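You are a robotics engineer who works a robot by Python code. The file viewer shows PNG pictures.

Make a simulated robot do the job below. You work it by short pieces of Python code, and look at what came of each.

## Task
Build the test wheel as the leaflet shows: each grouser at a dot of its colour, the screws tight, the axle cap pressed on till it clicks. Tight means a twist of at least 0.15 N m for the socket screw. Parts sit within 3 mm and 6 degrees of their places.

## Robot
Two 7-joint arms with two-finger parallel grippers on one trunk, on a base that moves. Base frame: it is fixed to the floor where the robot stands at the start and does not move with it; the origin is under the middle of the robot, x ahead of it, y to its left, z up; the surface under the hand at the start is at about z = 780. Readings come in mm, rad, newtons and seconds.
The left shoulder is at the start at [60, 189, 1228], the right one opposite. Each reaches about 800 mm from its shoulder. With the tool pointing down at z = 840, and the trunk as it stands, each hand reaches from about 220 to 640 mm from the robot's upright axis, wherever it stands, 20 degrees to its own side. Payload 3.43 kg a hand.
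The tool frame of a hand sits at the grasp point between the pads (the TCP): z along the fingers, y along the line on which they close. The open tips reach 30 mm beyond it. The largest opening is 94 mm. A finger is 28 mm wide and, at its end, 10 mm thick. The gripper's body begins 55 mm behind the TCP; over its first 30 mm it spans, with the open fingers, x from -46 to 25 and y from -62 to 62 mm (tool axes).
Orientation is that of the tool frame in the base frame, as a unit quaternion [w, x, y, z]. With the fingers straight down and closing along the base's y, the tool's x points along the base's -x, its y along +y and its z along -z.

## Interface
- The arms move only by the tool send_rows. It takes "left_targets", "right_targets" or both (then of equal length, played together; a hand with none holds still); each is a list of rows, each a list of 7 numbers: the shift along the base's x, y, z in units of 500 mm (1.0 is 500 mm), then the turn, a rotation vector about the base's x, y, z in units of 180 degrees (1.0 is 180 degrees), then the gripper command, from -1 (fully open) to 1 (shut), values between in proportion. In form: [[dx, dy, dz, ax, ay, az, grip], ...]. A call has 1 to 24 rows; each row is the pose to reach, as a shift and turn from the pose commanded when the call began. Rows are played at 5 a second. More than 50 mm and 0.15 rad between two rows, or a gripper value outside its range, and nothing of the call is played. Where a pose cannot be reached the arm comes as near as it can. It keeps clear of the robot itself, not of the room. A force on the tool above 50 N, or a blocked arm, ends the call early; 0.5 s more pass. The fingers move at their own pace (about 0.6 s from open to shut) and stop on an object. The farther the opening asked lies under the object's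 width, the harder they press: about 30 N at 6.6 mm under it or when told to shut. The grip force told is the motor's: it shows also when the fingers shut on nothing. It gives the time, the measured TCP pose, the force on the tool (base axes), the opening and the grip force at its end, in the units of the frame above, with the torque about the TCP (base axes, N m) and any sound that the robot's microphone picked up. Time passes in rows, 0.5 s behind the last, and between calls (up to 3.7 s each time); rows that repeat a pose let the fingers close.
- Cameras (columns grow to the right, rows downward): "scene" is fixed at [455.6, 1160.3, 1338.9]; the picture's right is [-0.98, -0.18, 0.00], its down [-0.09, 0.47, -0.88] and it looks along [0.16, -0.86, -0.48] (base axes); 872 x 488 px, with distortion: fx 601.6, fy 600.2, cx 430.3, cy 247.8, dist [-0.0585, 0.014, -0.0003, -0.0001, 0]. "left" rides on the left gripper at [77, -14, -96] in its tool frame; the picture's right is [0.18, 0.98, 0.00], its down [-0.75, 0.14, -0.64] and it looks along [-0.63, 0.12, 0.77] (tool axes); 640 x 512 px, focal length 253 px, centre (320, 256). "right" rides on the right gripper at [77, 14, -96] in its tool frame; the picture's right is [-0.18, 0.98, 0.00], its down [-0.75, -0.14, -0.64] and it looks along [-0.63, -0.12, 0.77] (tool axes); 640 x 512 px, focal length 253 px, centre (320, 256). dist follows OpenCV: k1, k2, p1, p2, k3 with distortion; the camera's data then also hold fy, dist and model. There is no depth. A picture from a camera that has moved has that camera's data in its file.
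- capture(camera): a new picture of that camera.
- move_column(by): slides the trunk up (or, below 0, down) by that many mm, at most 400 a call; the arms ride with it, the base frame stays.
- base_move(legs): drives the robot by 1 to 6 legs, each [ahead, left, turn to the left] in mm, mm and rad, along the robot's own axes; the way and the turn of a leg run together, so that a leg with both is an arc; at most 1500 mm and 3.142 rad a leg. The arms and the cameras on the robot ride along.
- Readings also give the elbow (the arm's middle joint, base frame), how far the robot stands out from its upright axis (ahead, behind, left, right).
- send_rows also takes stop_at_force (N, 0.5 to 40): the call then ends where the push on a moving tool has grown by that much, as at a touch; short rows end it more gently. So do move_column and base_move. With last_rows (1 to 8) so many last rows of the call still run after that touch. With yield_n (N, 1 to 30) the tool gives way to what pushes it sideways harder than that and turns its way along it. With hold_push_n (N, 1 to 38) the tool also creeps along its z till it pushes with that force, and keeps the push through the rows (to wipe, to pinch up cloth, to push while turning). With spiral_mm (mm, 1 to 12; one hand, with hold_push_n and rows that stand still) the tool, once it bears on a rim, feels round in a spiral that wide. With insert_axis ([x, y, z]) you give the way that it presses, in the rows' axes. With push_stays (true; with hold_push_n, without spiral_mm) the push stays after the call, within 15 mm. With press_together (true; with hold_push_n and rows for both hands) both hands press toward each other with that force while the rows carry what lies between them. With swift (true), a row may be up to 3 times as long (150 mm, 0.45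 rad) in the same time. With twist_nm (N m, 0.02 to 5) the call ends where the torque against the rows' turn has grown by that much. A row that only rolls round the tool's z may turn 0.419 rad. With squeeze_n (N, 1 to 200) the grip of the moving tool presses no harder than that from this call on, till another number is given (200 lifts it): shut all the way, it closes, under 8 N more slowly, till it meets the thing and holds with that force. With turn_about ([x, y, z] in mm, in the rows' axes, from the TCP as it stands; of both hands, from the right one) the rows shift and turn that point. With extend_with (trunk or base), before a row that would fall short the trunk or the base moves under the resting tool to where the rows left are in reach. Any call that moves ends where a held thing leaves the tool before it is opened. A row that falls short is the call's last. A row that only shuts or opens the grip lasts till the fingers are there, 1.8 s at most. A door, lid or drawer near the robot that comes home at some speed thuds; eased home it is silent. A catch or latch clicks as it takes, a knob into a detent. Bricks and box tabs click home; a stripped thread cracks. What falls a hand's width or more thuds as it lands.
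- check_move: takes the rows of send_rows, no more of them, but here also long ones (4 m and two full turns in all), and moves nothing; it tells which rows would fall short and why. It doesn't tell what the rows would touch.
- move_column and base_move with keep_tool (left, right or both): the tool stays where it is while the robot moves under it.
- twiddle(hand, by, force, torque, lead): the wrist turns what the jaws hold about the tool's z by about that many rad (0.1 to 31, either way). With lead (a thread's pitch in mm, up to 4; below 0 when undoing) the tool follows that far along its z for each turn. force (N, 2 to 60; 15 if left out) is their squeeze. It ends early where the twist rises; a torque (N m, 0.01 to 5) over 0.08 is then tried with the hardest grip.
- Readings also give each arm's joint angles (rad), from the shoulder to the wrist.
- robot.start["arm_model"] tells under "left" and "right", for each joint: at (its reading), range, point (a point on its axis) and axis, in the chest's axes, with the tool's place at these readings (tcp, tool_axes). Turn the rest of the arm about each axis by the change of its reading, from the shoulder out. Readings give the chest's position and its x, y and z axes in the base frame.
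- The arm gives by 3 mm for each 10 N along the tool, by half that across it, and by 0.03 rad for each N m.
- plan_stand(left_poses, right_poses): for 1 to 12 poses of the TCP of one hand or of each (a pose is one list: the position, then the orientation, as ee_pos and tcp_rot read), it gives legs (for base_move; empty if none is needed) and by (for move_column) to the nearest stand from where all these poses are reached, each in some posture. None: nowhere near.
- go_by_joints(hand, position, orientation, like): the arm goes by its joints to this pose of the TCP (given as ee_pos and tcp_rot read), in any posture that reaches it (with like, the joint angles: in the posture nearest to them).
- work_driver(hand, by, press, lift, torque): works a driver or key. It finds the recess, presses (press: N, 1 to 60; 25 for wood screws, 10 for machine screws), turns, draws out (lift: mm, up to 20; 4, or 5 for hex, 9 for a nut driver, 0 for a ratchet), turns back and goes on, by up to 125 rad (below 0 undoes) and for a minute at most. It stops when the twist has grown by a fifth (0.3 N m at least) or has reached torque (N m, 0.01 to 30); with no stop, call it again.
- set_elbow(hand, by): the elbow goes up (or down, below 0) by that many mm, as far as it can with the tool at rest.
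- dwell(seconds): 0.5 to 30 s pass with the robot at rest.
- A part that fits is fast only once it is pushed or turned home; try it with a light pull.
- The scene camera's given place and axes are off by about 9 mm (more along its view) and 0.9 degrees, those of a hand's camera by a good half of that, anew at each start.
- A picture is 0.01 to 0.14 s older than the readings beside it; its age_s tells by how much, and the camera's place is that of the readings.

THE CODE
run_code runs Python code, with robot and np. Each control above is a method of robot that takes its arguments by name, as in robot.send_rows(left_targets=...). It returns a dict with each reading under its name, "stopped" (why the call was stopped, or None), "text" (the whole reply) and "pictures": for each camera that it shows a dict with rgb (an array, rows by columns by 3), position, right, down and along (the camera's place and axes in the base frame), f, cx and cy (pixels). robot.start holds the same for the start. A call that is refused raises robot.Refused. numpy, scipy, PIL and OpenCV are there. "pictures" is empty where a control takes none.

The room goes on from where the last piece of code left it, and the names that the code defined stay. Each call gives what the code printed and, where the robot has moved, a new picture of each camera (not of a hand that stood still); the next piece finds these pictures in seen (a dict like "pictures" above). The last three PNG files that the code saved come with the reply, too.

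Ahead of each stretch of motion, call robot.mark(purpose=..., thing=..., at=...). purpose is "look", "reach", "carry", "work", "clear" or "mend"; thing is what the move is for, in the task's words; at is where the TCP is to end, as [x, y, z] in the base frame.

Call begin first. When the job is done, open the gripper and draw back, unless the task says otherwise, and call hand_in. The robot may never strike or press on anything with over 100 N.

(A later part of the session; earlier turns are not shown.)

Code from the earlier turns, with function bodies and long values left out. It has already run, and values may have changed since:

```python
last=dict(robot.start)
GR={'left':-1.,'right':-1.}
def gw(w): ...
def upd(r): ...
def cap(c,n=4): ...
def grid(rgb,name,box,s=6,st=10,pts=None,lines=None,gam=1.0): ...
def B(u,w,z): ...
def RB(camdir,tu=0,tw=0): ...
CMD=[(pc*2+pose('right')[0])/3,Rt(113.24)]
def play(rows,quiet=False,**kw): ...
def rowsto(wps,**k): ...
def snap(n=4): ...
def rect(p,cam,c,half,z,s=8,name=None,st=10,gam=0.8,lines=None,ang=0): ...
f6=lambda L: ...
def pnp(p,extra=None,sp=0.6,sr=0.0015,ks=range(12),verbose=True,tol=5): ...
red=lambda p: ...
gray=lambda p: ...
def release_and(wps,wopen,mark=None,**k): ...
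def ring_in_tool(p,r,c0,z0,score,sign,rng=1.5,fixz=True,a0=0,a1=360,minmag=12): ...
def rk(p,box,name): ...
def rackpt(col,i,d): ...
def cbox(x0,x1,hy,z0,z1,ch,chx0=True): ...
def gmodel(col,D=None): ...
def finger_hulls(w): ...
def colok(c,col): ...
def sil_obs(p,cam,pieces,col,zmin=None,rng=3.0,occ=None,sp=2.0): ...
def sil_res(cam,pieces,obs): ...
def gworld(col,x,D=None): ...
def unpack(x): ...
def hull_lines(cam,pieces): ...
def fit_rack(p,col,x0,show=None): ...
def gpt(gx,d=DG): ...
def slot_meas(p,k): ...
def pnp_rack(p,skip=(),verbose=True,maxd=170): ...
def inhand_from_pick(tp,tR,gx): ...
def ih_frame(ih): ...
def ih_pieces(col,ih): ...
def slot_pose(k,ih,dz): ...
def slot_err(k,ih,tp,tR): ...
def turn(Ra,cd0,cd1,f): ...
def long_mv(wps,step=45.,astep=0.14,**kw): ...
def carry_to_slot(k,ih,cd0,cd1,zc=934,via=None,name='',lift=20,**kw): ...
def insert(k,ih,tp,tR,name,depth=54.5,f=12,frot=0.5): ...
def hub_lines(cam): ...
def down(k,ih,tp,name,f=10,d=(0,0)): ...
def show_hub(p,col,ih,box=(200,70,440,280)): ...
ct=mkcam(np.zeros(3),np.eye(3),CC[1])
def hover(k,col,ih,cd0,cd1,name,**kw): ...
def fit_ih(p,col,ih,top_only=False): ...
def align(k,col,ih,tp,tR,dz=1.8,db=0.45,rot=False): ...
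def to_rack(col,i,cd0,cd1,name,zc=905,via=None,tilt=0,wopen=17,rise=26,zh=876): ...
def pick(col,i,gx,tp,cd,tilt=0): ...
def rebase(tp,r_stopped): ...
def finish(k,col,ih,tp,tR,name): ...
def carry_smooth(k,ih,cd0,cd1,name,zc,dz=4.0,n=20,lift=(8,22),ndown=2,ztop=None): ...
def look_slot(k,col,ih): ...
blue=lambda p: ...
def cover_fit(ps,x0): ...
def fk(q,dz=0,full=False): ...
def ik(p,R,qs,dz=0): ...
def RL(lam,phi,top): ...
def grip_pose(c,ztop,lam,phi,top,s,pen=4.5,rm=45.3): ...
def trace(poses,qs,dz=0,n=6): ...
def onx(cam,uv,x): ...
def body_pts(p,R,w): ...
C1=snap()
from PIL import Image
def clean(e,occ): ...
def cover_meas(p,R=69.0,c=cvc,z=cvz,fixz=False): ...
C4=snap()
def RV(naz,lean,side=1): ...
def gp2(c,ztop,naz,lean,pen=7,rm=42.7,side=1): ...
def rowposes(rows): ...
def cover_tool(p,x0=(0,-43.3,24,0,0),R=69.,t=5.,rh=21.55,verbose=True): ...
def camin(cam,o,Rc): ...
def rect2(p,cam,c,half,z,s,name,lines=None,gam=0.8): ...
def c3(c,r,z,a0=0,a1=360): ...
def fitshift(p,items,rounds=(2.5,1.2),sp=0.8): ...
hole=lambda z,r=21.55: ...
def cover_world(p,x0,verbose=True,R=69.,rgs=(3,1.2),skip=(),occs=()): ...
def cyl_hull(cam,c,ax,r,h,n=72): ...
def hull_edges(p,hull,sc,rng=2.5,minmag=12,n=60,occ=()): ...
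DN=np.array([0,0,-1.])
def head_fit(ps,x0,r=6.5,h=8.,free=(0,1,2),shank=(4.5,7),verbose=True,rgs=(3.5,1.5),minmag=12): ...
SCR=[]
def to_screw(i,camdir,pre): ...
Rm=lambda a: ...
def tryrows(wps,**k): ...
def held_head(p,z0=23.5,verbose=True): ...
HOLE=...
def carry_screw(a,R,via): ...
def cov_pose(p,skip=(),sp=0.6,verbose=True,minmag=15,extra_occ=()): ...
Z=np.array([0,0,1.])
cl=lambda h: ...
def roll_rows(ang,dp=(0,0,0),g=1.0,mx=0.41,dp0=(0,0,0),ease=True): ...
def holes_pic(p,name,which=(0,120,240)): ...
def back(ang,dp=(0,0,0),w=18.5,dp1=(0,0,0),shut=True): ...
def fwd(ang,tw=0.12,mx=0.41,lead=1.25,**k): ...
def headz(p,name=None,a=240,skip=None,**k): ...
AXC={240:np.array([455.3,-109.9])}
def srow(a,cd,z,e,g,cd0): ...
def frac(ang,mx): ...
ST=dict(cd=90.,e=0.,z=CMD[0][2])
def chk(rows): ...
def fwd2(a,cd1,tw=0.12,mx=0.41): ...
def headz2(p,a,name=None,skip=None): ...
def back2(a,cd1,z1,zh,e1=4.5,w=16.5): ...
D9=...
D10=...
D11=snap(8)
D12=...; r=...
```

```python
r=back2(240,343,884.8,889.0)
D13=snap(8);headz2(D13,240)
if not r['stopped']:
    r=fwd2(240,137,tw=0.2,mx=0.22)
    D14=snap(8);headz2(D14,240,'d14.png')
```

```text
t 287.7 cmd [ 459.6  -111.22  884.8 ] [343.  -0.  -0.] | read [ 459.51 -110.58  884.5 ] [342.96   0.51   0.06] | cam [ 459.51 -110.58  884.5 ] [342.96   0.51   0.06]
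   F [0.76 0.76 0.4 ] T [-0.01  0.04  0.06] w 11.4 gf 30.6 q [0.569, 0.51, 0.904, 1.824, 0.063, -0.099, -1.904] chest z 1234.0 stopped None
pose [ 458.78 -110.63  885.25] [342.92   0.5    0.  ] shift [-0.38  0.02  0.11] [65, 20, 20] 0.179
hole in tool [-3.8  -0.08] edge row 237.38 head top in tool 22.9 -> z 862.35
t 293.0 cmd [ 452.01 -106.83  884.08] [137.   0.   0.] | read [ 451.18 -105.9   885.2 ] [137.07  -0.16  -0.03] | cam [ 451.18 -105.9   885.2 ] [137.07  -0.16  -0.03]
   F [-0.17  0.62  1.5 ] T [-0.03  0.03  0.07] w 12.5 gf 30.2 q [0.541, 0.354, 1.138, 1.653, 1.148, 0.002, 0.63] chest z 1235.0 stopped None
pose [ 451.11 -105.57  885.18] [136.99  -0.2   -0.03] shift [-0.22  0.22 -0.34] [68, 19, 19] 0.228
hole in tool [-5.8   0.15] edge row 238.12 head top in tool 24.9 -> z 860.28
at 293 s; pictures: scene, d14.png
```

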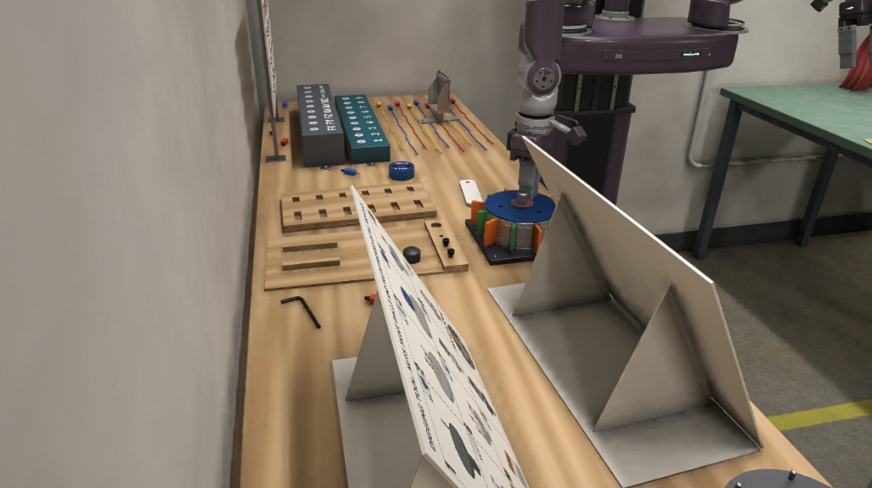

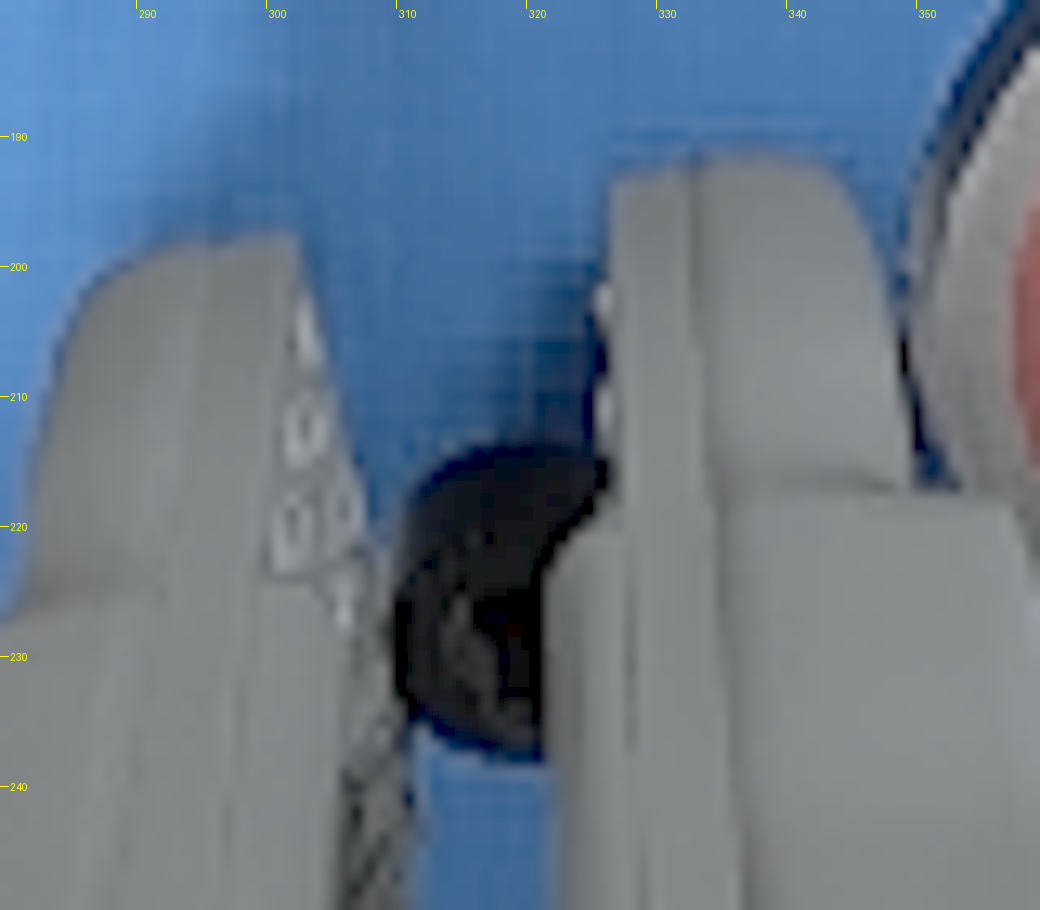

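```python
def headpic(p,box=(302,208,332,244),s=13,gain=4):
    a=p['rgb'][box[1]:box[3],box[0]:box[2]].astype(float)[...,:2].mean(2)
    a=np.clip(a*gain,0,255).astype(np.uint8);return np.asarray(Image.fromarray(a).resize((a.shape[1]*s,a.shape[0]*s),Image.BICUBIC))
D14b=snap(24)
Image.fromarray(np.vstack([np.hstack([headpic(p) for p in (D9,D11,D13)]),np.hstack([headpic(p) for p in (D10,D12,D14b)])])).save('heads.png')
Sx=cap('scene',12);grid(Sx['rgb'],'sx.png',(500,170,555,220),s=18,gam=0.7)
print(last['text'])
```

```text
time_s: 293.0
left_ee_pos: [-212.3, -254.8, 1103.7]
left_tcp_rot: [-0.072, 0.881, -0.446, -0.14]
left_wrist_force: [-0.5, -0.4, 0.0]
left_ft_torque: [-0.01, 0.03, 0.01]
left_width: 94.1
left_grasp_force: 0.0
left_joint angles: [1.131, -0.255, 0.806, 1.998, 0.583, 0.464, -1.415]
left_elbow: [3.1, -311.4, 1503.5]
right_ee_pos: [456.2, 81.6, 885.2]
right_tcp_rot: [-0.001, 0.17, 0.985, -0.001]
right_wrist_force: [-0.4, 0.5, 1.5]
right_ft_torque: [-0.04, 0.02, 0.07]
right_width: 12.5
right_grasp_force: 30.2
right_joint angles: [0.541, 0.354, 1.138, 1.653, 1.148, 0.002, 0.63]
right_elbow: [452.5, 47.3, 1362.5]
right joints allow a turn about the tool's z of: [4.014, -6.283]
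trunk travel left (down, up): [-803.0, 187.0]
robot x, y, heading: [278.0, -296.4, 1.978]
stands out: [364.0, 264.0, 495.0, 376.0]
chest position: [273.7, -296.0, 1235.0]
chest axes: [[-0.3957, 0.9184, -0.0003], [-0.9184, -0.3957, -0.0005], [-0.0005, 0.0001, 1.0]]
at 293 s; pictures: heads.png, sx.png
```

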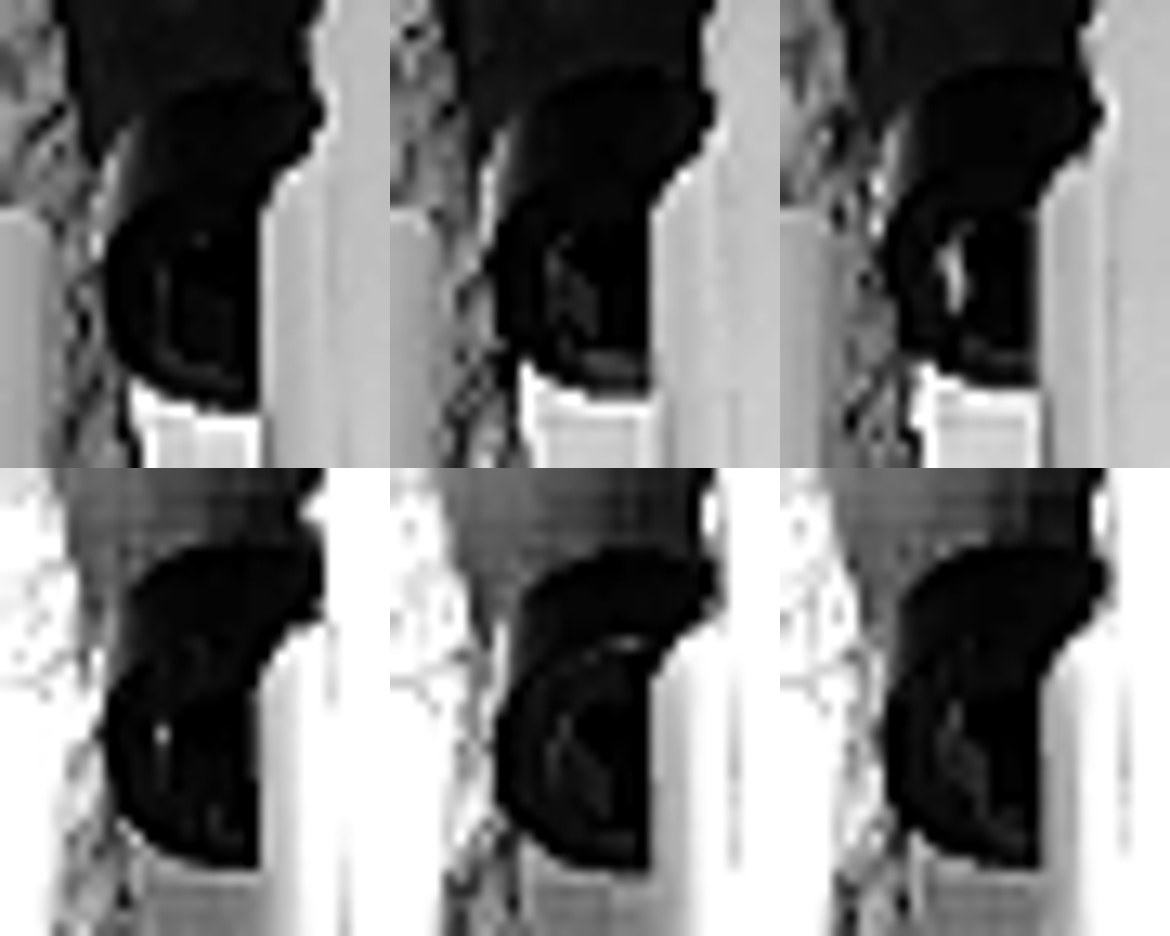

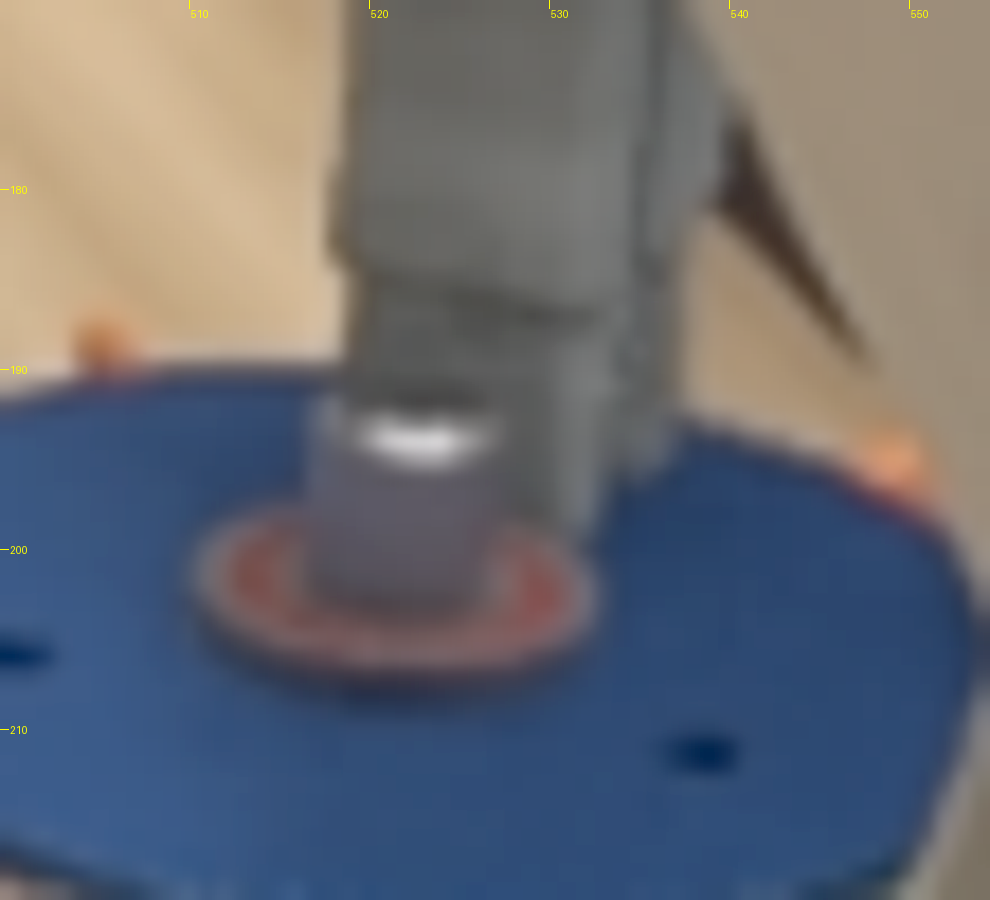

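```python
r=back2(240,262,883.8,889.0,e1=0.)
D15=snap(16);headz2(D15,240)
r=robot.twiddle(hand='right',by=0.75,force=60,torque=0.2,lead=1.25);upd(r)
print(r['text'])
D16=snap(16);headz2(D16,240,'d16.png')
```

```text
t 295.6 cmd [ 455.3 -109.9  883.8] [262.  -0.  -0.] | read [ 456.99 -109.6   884.9 ] [262.34  -0.09  -0.31] | cam [ 456.99 -109.6   884.9 ] [262.34  -0.09  -0.31]
   F [-0.6   1.13  2.8 ] T [ 0.07 -0.02  0.07] w 12.4 gf 30.0 q [0.557, 0.442, 1.014, 1.738, 0.04, -0.049, -0.464] chest z 1234.9 stopped None
pose [ 454.7  -109.29  885.32] [262.37  -0.07  -0.34] shift [-1.73 -0.21 -0.34] [53, 0, 0] 0.116
hole in tool [-0.08 -0.69] edge row 231.46 head top in tool 23.8 -> z 861.52
time_s: 300.4
left_ee_pos: [-212.0, -254.5, 1103.9]
left_tcp_rot: [-0.072, 0.881, -0.446, -0.14]
left_wrist_force: [-0.2, -0.4, -0.3]
left_mean force: [-0.4, -0.02, 0.26]
left_ft_torque: [-0.01, 0.0, 0.0]
left_width: 94.1
left_grasp_force: 0.1
left_joint angles: [1.131, -0.267, 0.831, 1.983, 0.581, 0.466, -1.412]
left_elbow: [3.5, -311.6, 1504.5]
right_ee_pos: [463.0, 80.7, 884.8]
right_tcp_rot: [0.0, -0.518, 0.856, -0.001]
right_wrist_force: [0.5, -0.3, 1.5]
right_mean force: [0.52, -0.06, 1.55]
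right_ft_torque: [0.0, 0.0, 0.0]
right_width: 20.5
right_grasp_force: 0.1
right_joint angles: [0.559, 0.351, 1.15, 1.644, 0.311, -0.002, 0.019]
right_elbow: [457.7, 48.0, 1361.1]
trunk travel left (down, up): [-803.0, 187.0]
robot x, y, heading: [278.0, -296.4, 1.978]
stands out: [335.0, 264.0, 494.0, 380.0]
chest position: [272.5, -296.0, 1234.9]
chest axes: [[-0.3956, 0.9184, -0.0004], [-0.9184, -0.3956, 0.0], [-0.0002, 0.0004, 1.0]]
fingers rolled: 0.75
strokes: 1
pose [ 454.79 -108.72  884.99] [219.05  -0.01  -0.07] shift [-1.57  0.23 -0.23] [51, 20, 20] 0.157
hole in tool [-0.02 -0.9 ] edge row 231.46 head top in tool 23.7 -> z 861.29
at 300 s; pictures: scene, right, d16.png
```

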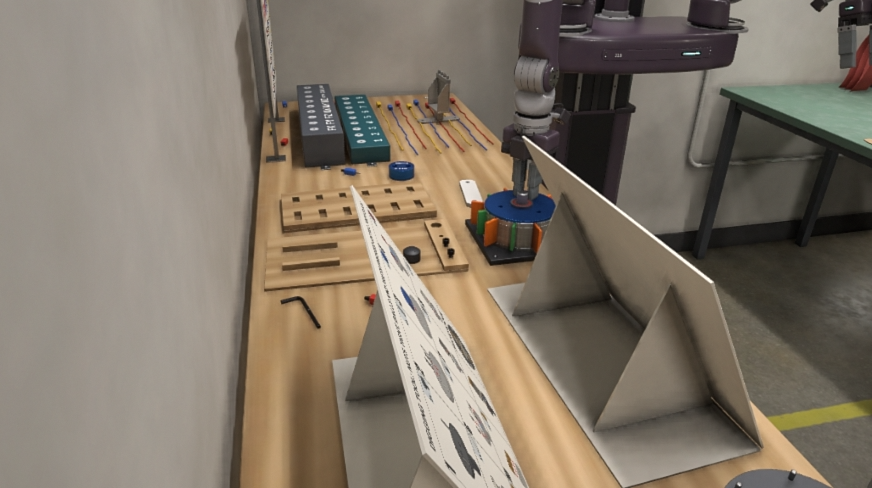

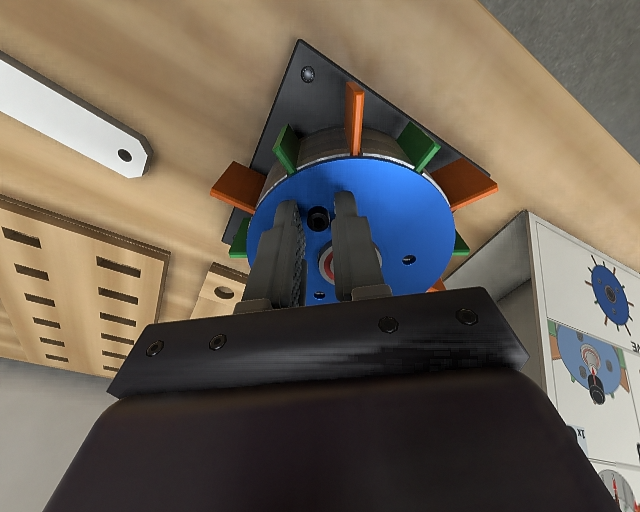

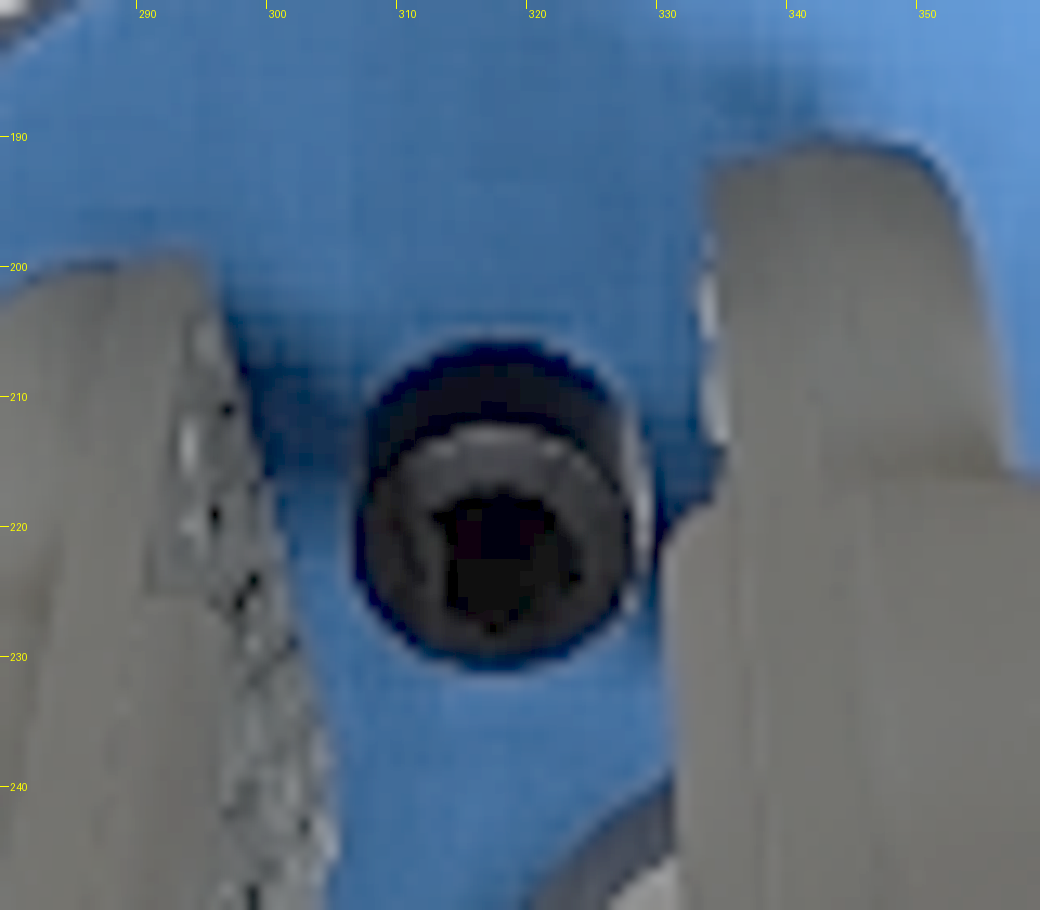

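```python
rs=[robot.capture(camera='right') for _ in range(6)]
print(rs[0].keys());print(rs[0]['text'][:1500])
print([r_.get('right_ft_torque') for r_ in rs],[r_.get('right_wrist_force') for r_ in rs])
def sock(p,a,z,gain=3.2):
    im=rect(p,p['cam'],HOLE[a],9,z,s=22,st=2,gam=1.0);v=np.asarray(im).astype(float)[...,:2].mean(2)
    return np.clip(v*gain,0,255).astype(np.uint8)
Image.fromarray(np.vstack([np.hstack([sock(p,240,861.3) for p in (D12,D13,D14)]),np.hstack([sock(p,240,861.3) for p in (D15,D16,D11)])])).save('socks.png')
```

```text
dict_keys(['stopped', 'text', 'taken', 'pictures'])
taken
[None, None, None, None, None, None] [None, None, None, None, None, None]
at 300 s; pictures: socks.png
```

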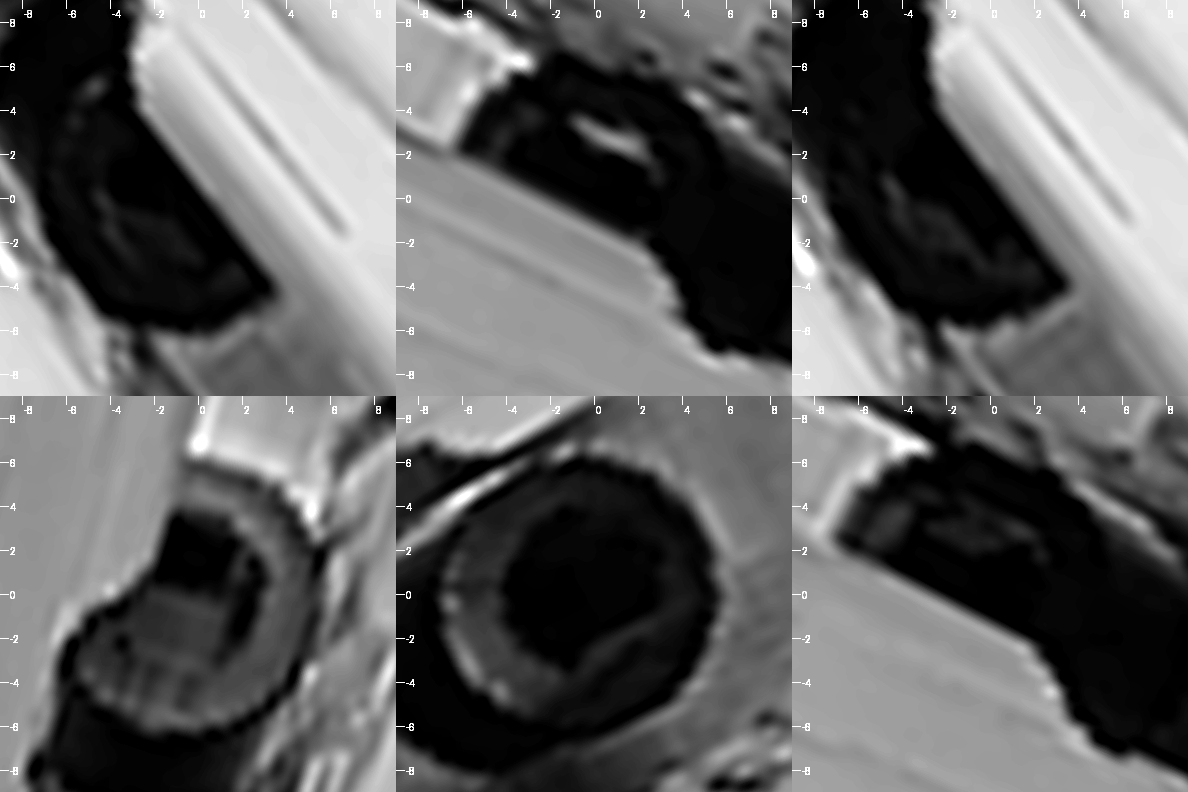

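```python
CMD[1]=RB(219.03);CMD[0][2]=883.65;GR['right']=gw(20.5);ST.update(cd=219.03,z=883.65,e=0.)
AXC[240]=np.array([455.5,-110.1])
rows=[srow(240,cd,885.2,0,gw(w_),219.03) for cd,w_ in ((227,20),(248,18),(265,16.5))];rows+=[rows[-1][:6]+[1.0]]*2
r=play(rows);ST.update(cd=265,z=885.2)
D17=snap(8)
rows=[srow(240,265-d,885.2,0,1.0,265) for d in np.arange(1,13)*2.5]
r=play(rows,twist_nm=0.16)
D18=snap(8);print(r['text'][-400:])
Image.fromarray(np.hstack([headpic(p,box=(302,200,332,236),gain=3) for p in (D17,D18)])).save('heads.png')
```

```text
t 302.5 cmd [ 455.5 -110.1  885.2] [265.   0.   0.] | read [ 455.2  -108.94  886.9 ] [264.79   0.16  -0.04] | cam [ 455.2  -108.94  886.9 ] [264.79   0.16  -0.04]
   F [0.08 0.18 1.3 ] T [0.   0.03 0.02] w 11.9 gf 29.4 q [0.559, 0.33, 1.168, 1.635, -0.072, 0.007, -0.398] chest z 1234.9 stopped None
t 305.6 cmd [ 455.5 -110.1  885.2] [235.   0.   0.] | read [ 455.43 -108.93  886.9 ] [235.29   0.02  -0.47] | cam [ 455.43 -108.93  886.9 ] [235.29   0.02  -0.47]
   F [ 0.25  0.33 -0.5 ] T [ 0.06 -0.02  0.09] w 11.8 gf 30.0 q [0.555, 0.23, 1.3, 1.541, -0.045, 0.075, 0.094] chest z 1233.4 stopped None
3, 1.3, 1.541, -0.045, 0.075, 0.094]
right_elbow: [452.8, 30.9, 1360.1]
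right joints allow a turn about the tool's z of: [2.793, -5.934]
trunk travel left (down, up): [-807.0, 183.0]
robot x, y, heading: [278.0, -296.4, 1.978]
stands out: [326.0, 264.0, 494.0, 375.0]
chest position: [273.6, -294.6, 1233.4]
chest axes: [[-0.3956, 0.9184, -0.0007], [-0.9184, -0.3956, 0.0002], [-0.0001, 0.0007, 1.0]]
at 306 s; pictures: scene, right, heads.png
```

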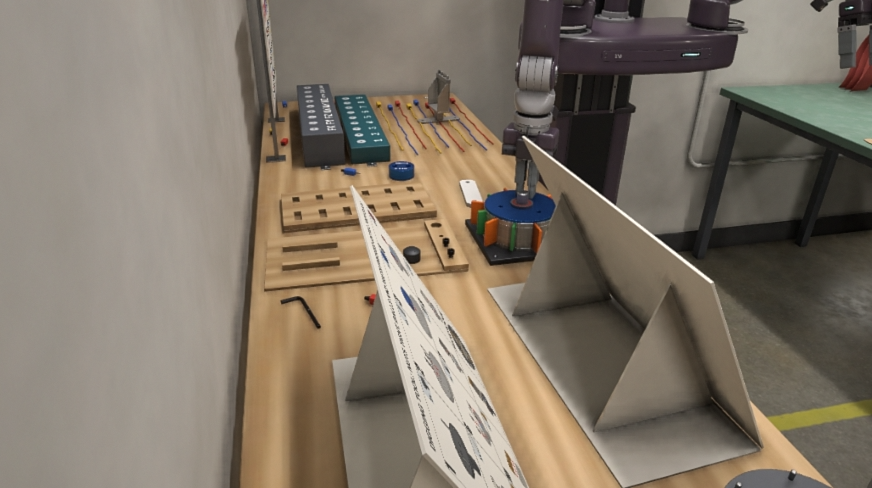

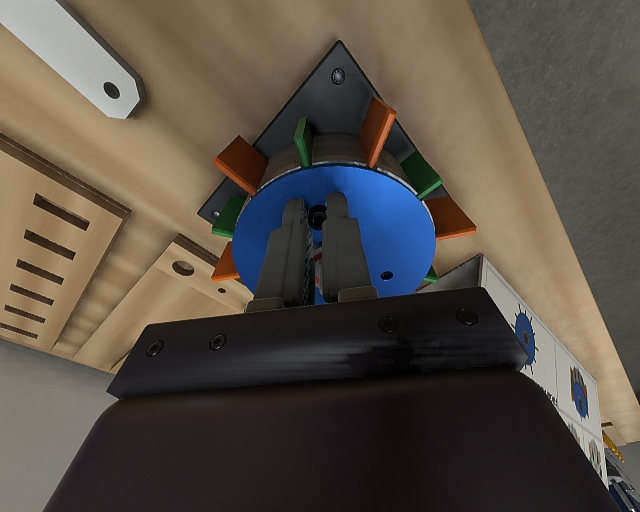

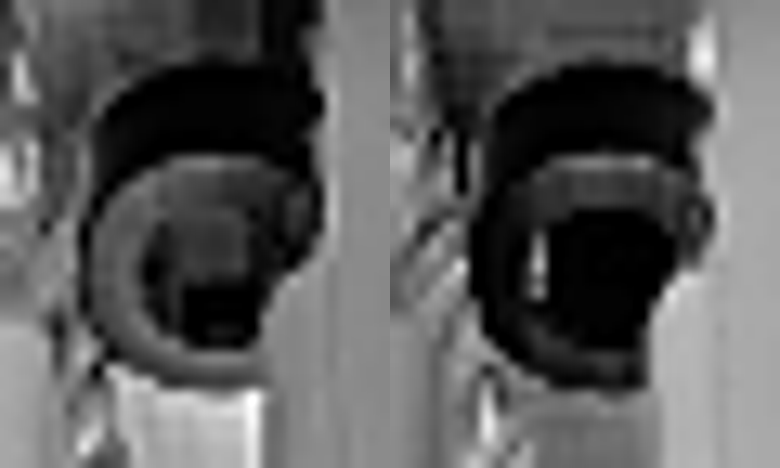

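```python
ims=[np.asarray(rect(p,p['cam'],(850,55),70,784,s=6,st=10,gam=0.6)) for p in (C1,C4)]
Image.fromarray(np.hstack(ims)).resize((1500,750),Image.LANCZOS).save('key.png')
grid(C1['rgb'],'key2.png',(55,250,145,372),s=9,gam=0.5)
grid(Sx['rgb'],'key3.png',(270,285,335,335),s=16,gam=0.7)
```

```text
at 306 s; pictures: key.png, key2.png, key3.png
```

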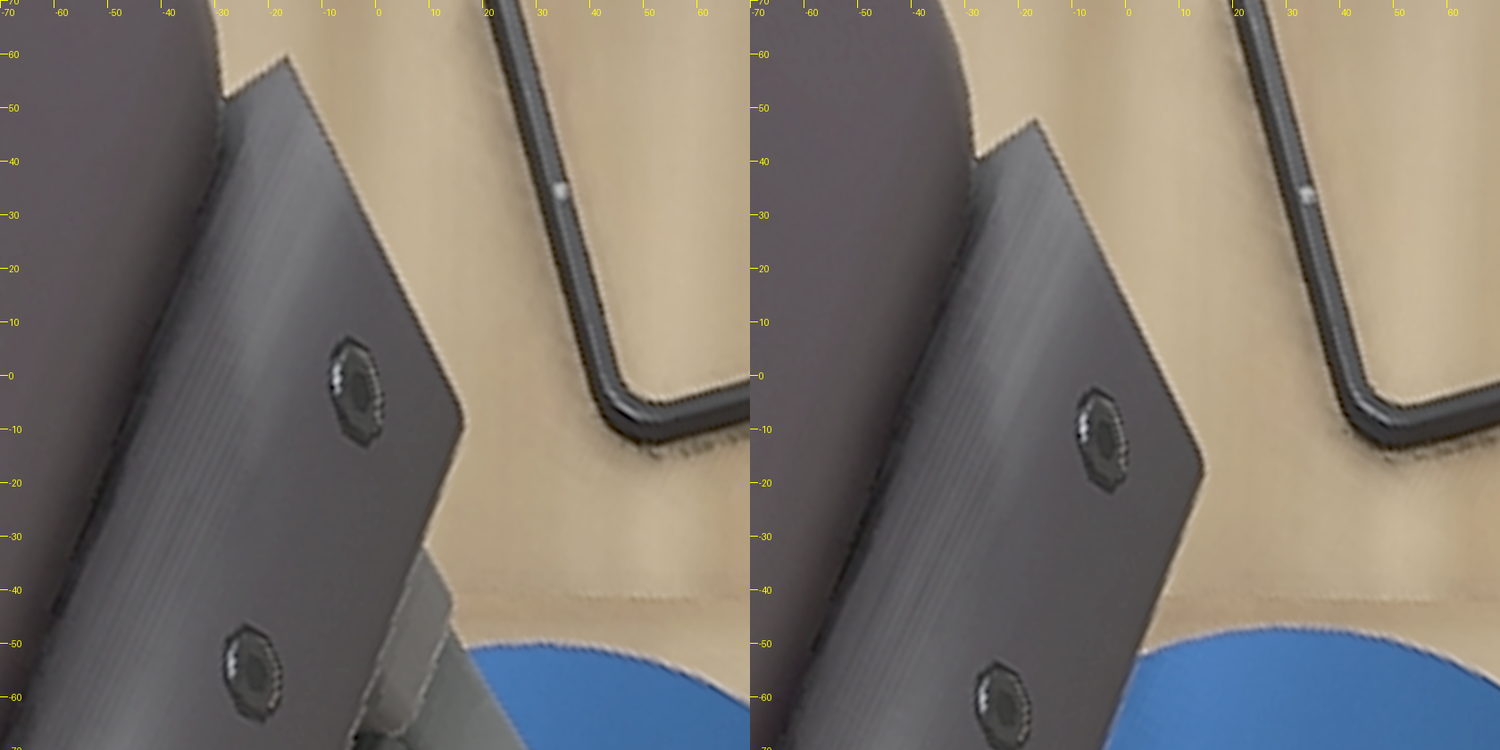

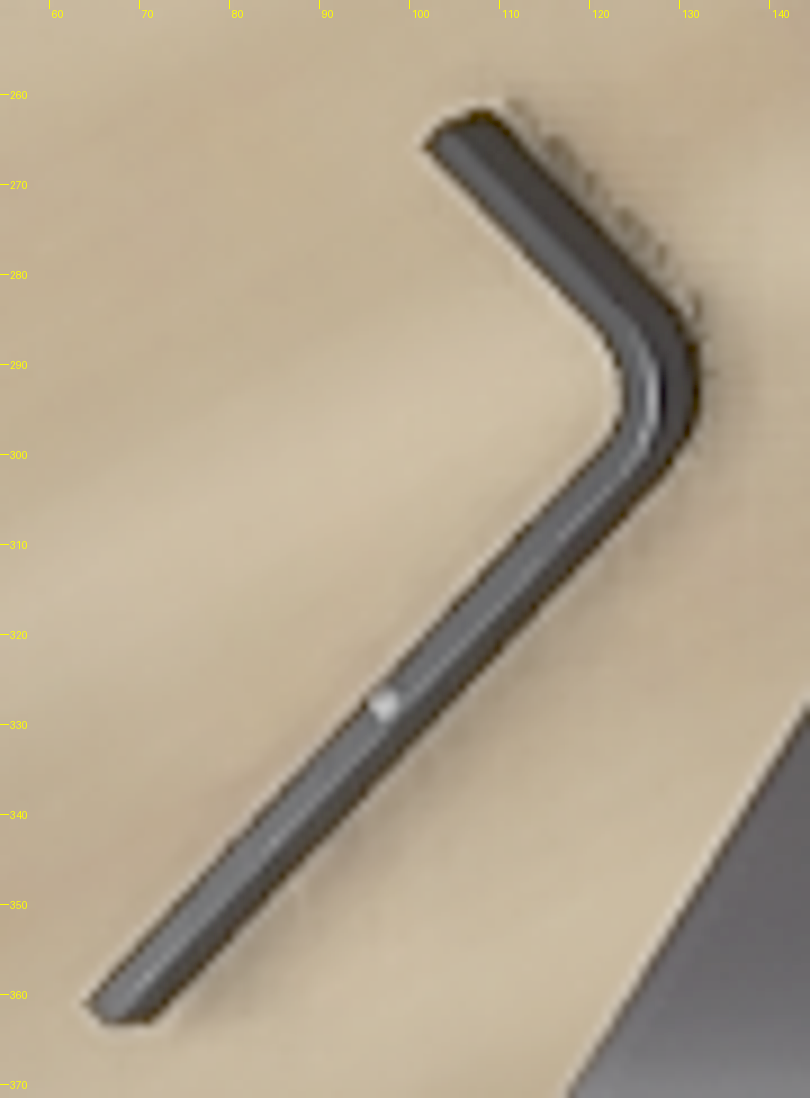

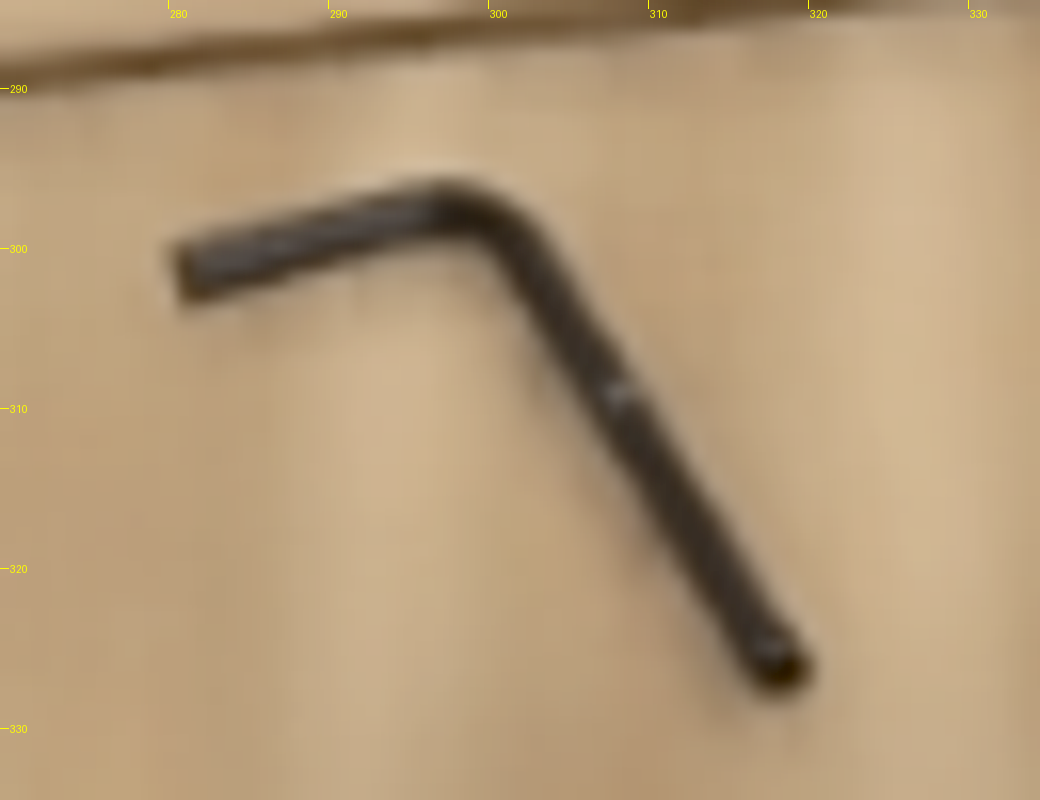

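```python
T=[]
for i in range(8):
    r=upd(robot.dwell(seconds=0.5));T.append(r['right_ft_torque'])
print(np.array(T)[:,2],np.mean(T,0),r['right_mean force'])
D19=snap(32)
for p in (D17,D18,D19): cov_pose(p,skip=(240,),verbose=False)
def sock(p,a,z,gain=3.2,s=30,half=7):
    im=rect(p,p['cam'],HOLE[a],half,z,s=s,st=20,gam=1.0);v=np.asarray(im).astype(float)[...,:2].mean(2)
    return np.clip(v*gain,0,255).astype(np.uint8)
Image.fromarray(np.vstack([np.hstack([sock(D15,240,861.3,4),sock(D16,240,861.3,6)]),np.hstack([sock(D17,240,861.3,4),sock(D19,240,861.3,7)])])).save('socks.png')
```

```text
[ 0.    0.01  0.06 -0.01 -0.01 -0.04 -0.04 -0.03] [ 0.04  0.02 -0.01] [0.53, 1.91, 0.01]
at 310 s; pictures: scene, socks.png
```

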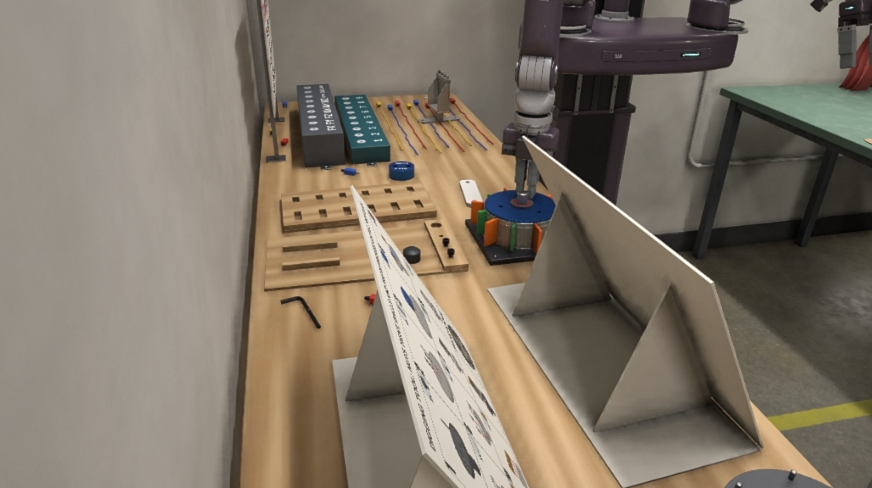

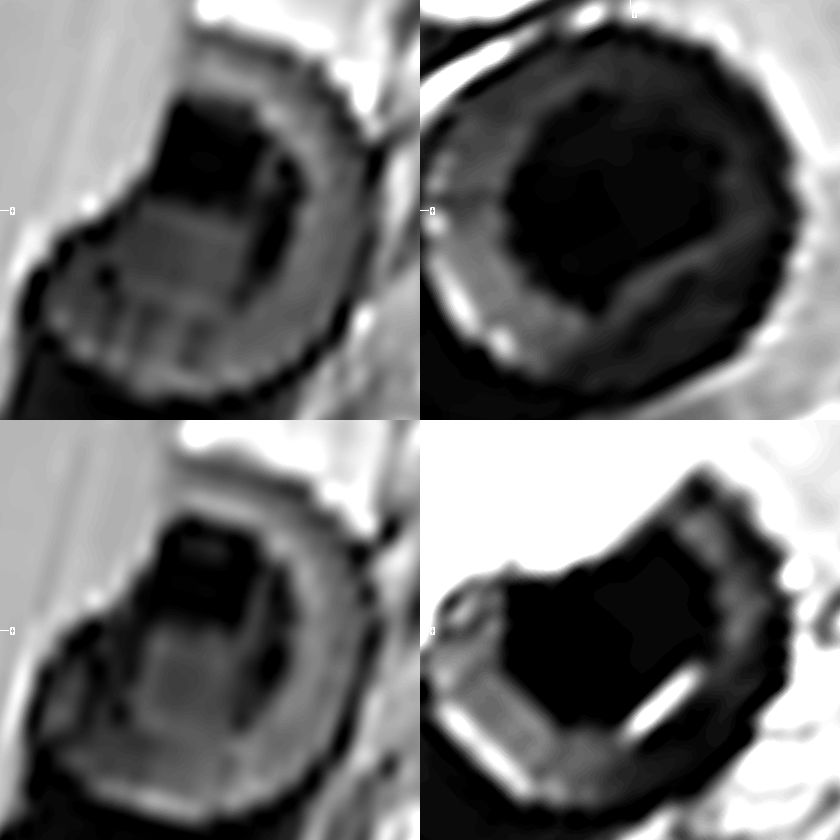

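```python
def xh(cd): return B(np.cos(np.radians(cd)),np.sin(np.radians(cd)),0)
def go(wps,steps=(32,28,30,26,34,24),pre=(),hold=1,astep=.135,**kw):
    for st in steps:
        rows=list(pre)+rowsto(wps,step=st,astep=astep);rows+=[rows[-1]]*hold
        if len(rows)>24: t='too many rows %d'%len(rows);continue
        t=robot.check_move(right_targets=rows)['text']
        if t.startswith('every'): return play(rows,**kw)
    raise RuntimeError(t)
s=SCR[2];cd=320
h=B(s[0],s[1],808.8+30+6)-4.5*xh(cd)
robot.mark(purpose="reach",thing="socket screw",at=[float(v) for v in h-[0,0,12.5]])
GR['right']=gw(19)
wps=[(CMD[0]+[0,0,14],CMD[1],gw(19)),(B(470,-112,919),RB(250),gw(20)),(B(540,-75,917),RB(277),gw(21)),(B(600,-25,882),RB(305),gw(22)),(h+B(-2,-2,10),RB(cd),gw(22)),(h,RB(cd),gw(22))]
r=go(wps,pre=[[0,0,0,0,0,0,gw(19)]])
E1=snap(8);pnp(E1)
x=head_fit([E1],SCR[2][:3],r=6.42,h=8.3,free=(0,1))
tp,tR=E1['T'];print('head in tool',tR.T@(B(*x[:3])-tp))
grid(E1['rgb'],'e1.png',(250,150,380,260),s=8,gam=0.7,lines=[cyl_hull(E1['cam'],B(*x[:3]),DN,6.42,8.3)[:,0]])
```

```text
t 313.5 cmd [624.97  -7.83 844.8 ] [320.   0.   0.] | read [624.79  -6.25 844.9 ] [319.86   0.02   0.26] | cam [624.79  -6.25 844.9 ] [319.86   0.02   0.26]
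   F [0.03 0.32 0.3 ] T [-0.01  0.01 -0.05] w 22.6 gf 0.1 q [0.764, 0.892, 0.838, 0.916, 0.003, 0.49, -1.639] chest z 1233.4 stopped None
pnp [] [624.67  -6.41 845.77] [319.86   0.12   0.24] shift [0. 0. 0.] res px 0.00
head [627.71 -11.1  808.76   6.42   8.3 ] [44] med px 0.05
head in tool [ 5.38  1.79 37.  ]
at 313 s; pictures: scene, right, e1.png
```

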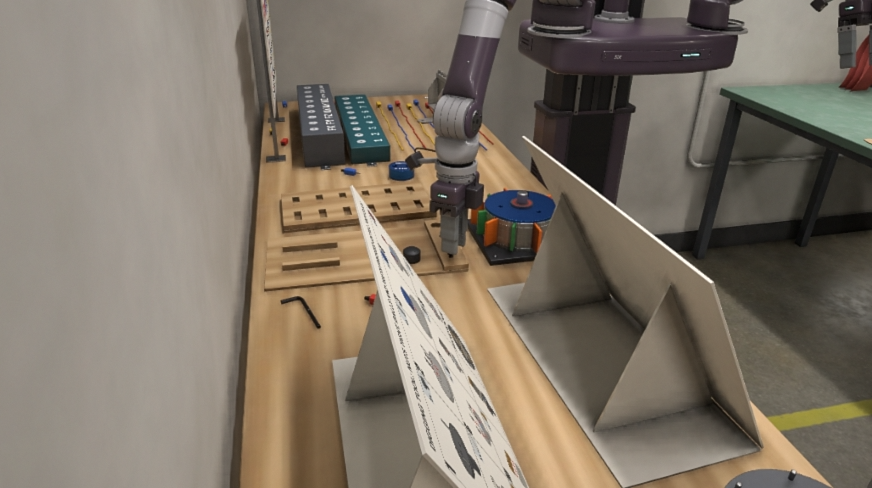

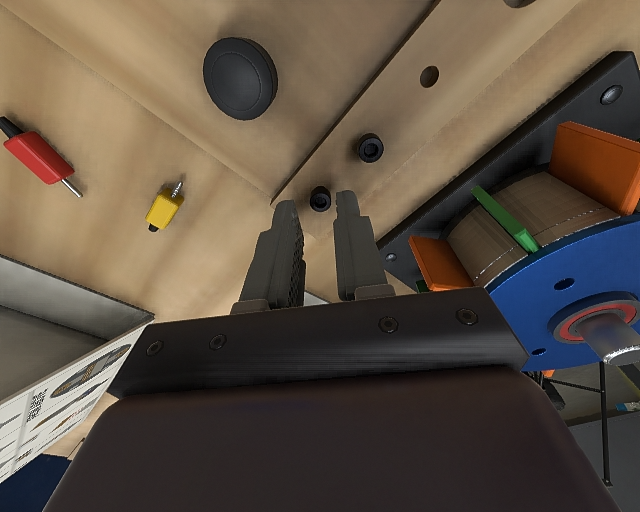

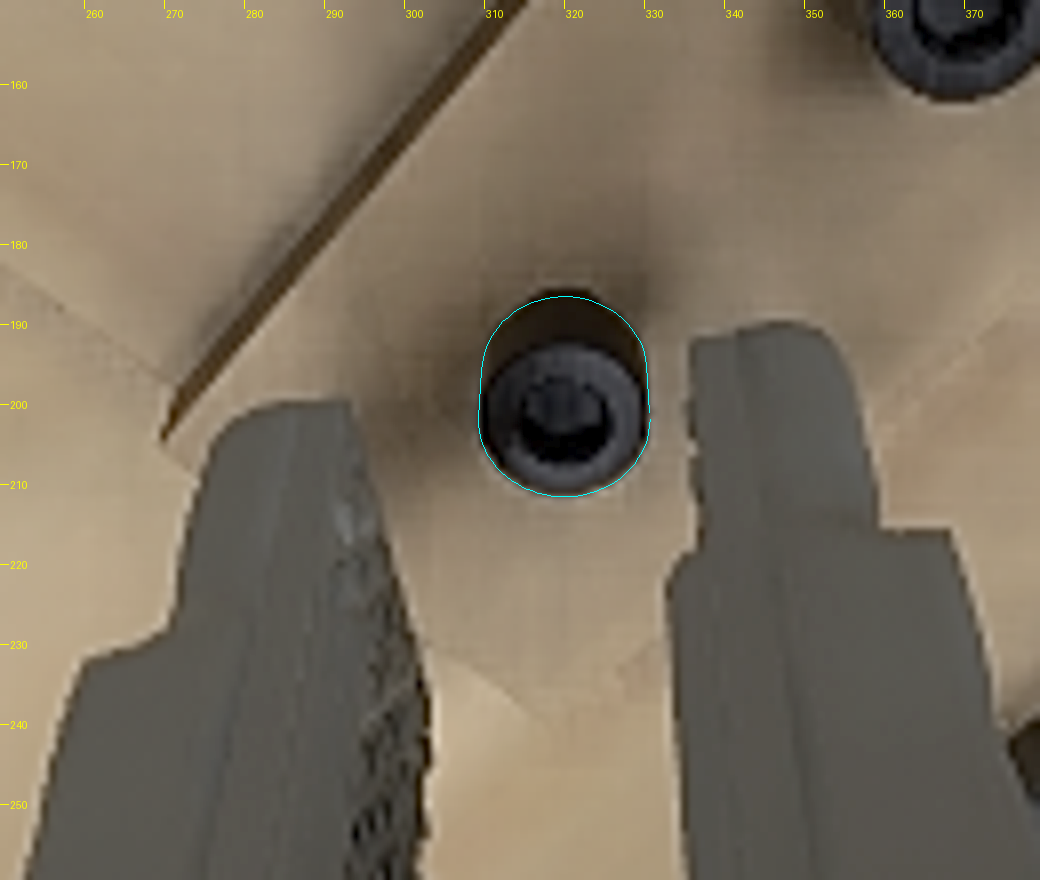

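```python
R_=CMD[1];pk=CMD[0]+R_@np.array([0.4,1.3,13.8])
rows=rowsto([(pk,R_,gw(21))],step=7);rows+=[rows[-1],rows[-1][:6]+[1.0]]
r=play(rows)
E2=snap(8);pnp(E2)
L=[cl(cyl_hull(ct,np.array([4.5,0,23.2]),Z,6.42,8.3))]
grid(E2['rgb'],'e2.png',(285,170,355,240),s=13,gam=0.55,lines=L)
```

```text
t 315.0 cmd [624.44  -9.08 831.  ] [320.   0.   0.] | read [624.03  -8.53 832.  ] [319.85   0.06   0.1 ] | cam [624.03  -8.53 832.  ] [319.85   0.06   0.1 ]
   F [-0.47  0.42  0.  ] T [ 0.01 -0.    0.  ] w 12.0 gf 29.5 q [0.766, 0.937, 0.831, 0.892, 0.002, 0.48, -1.641] chest z 1233.4 stopped None
pnp [] [624.49  -8.45 832.26] [319.92   0.07   0.04] shift [0. 0. 0.] res px 0.00
at 315 s; pictures: scene, right, e2.png
```

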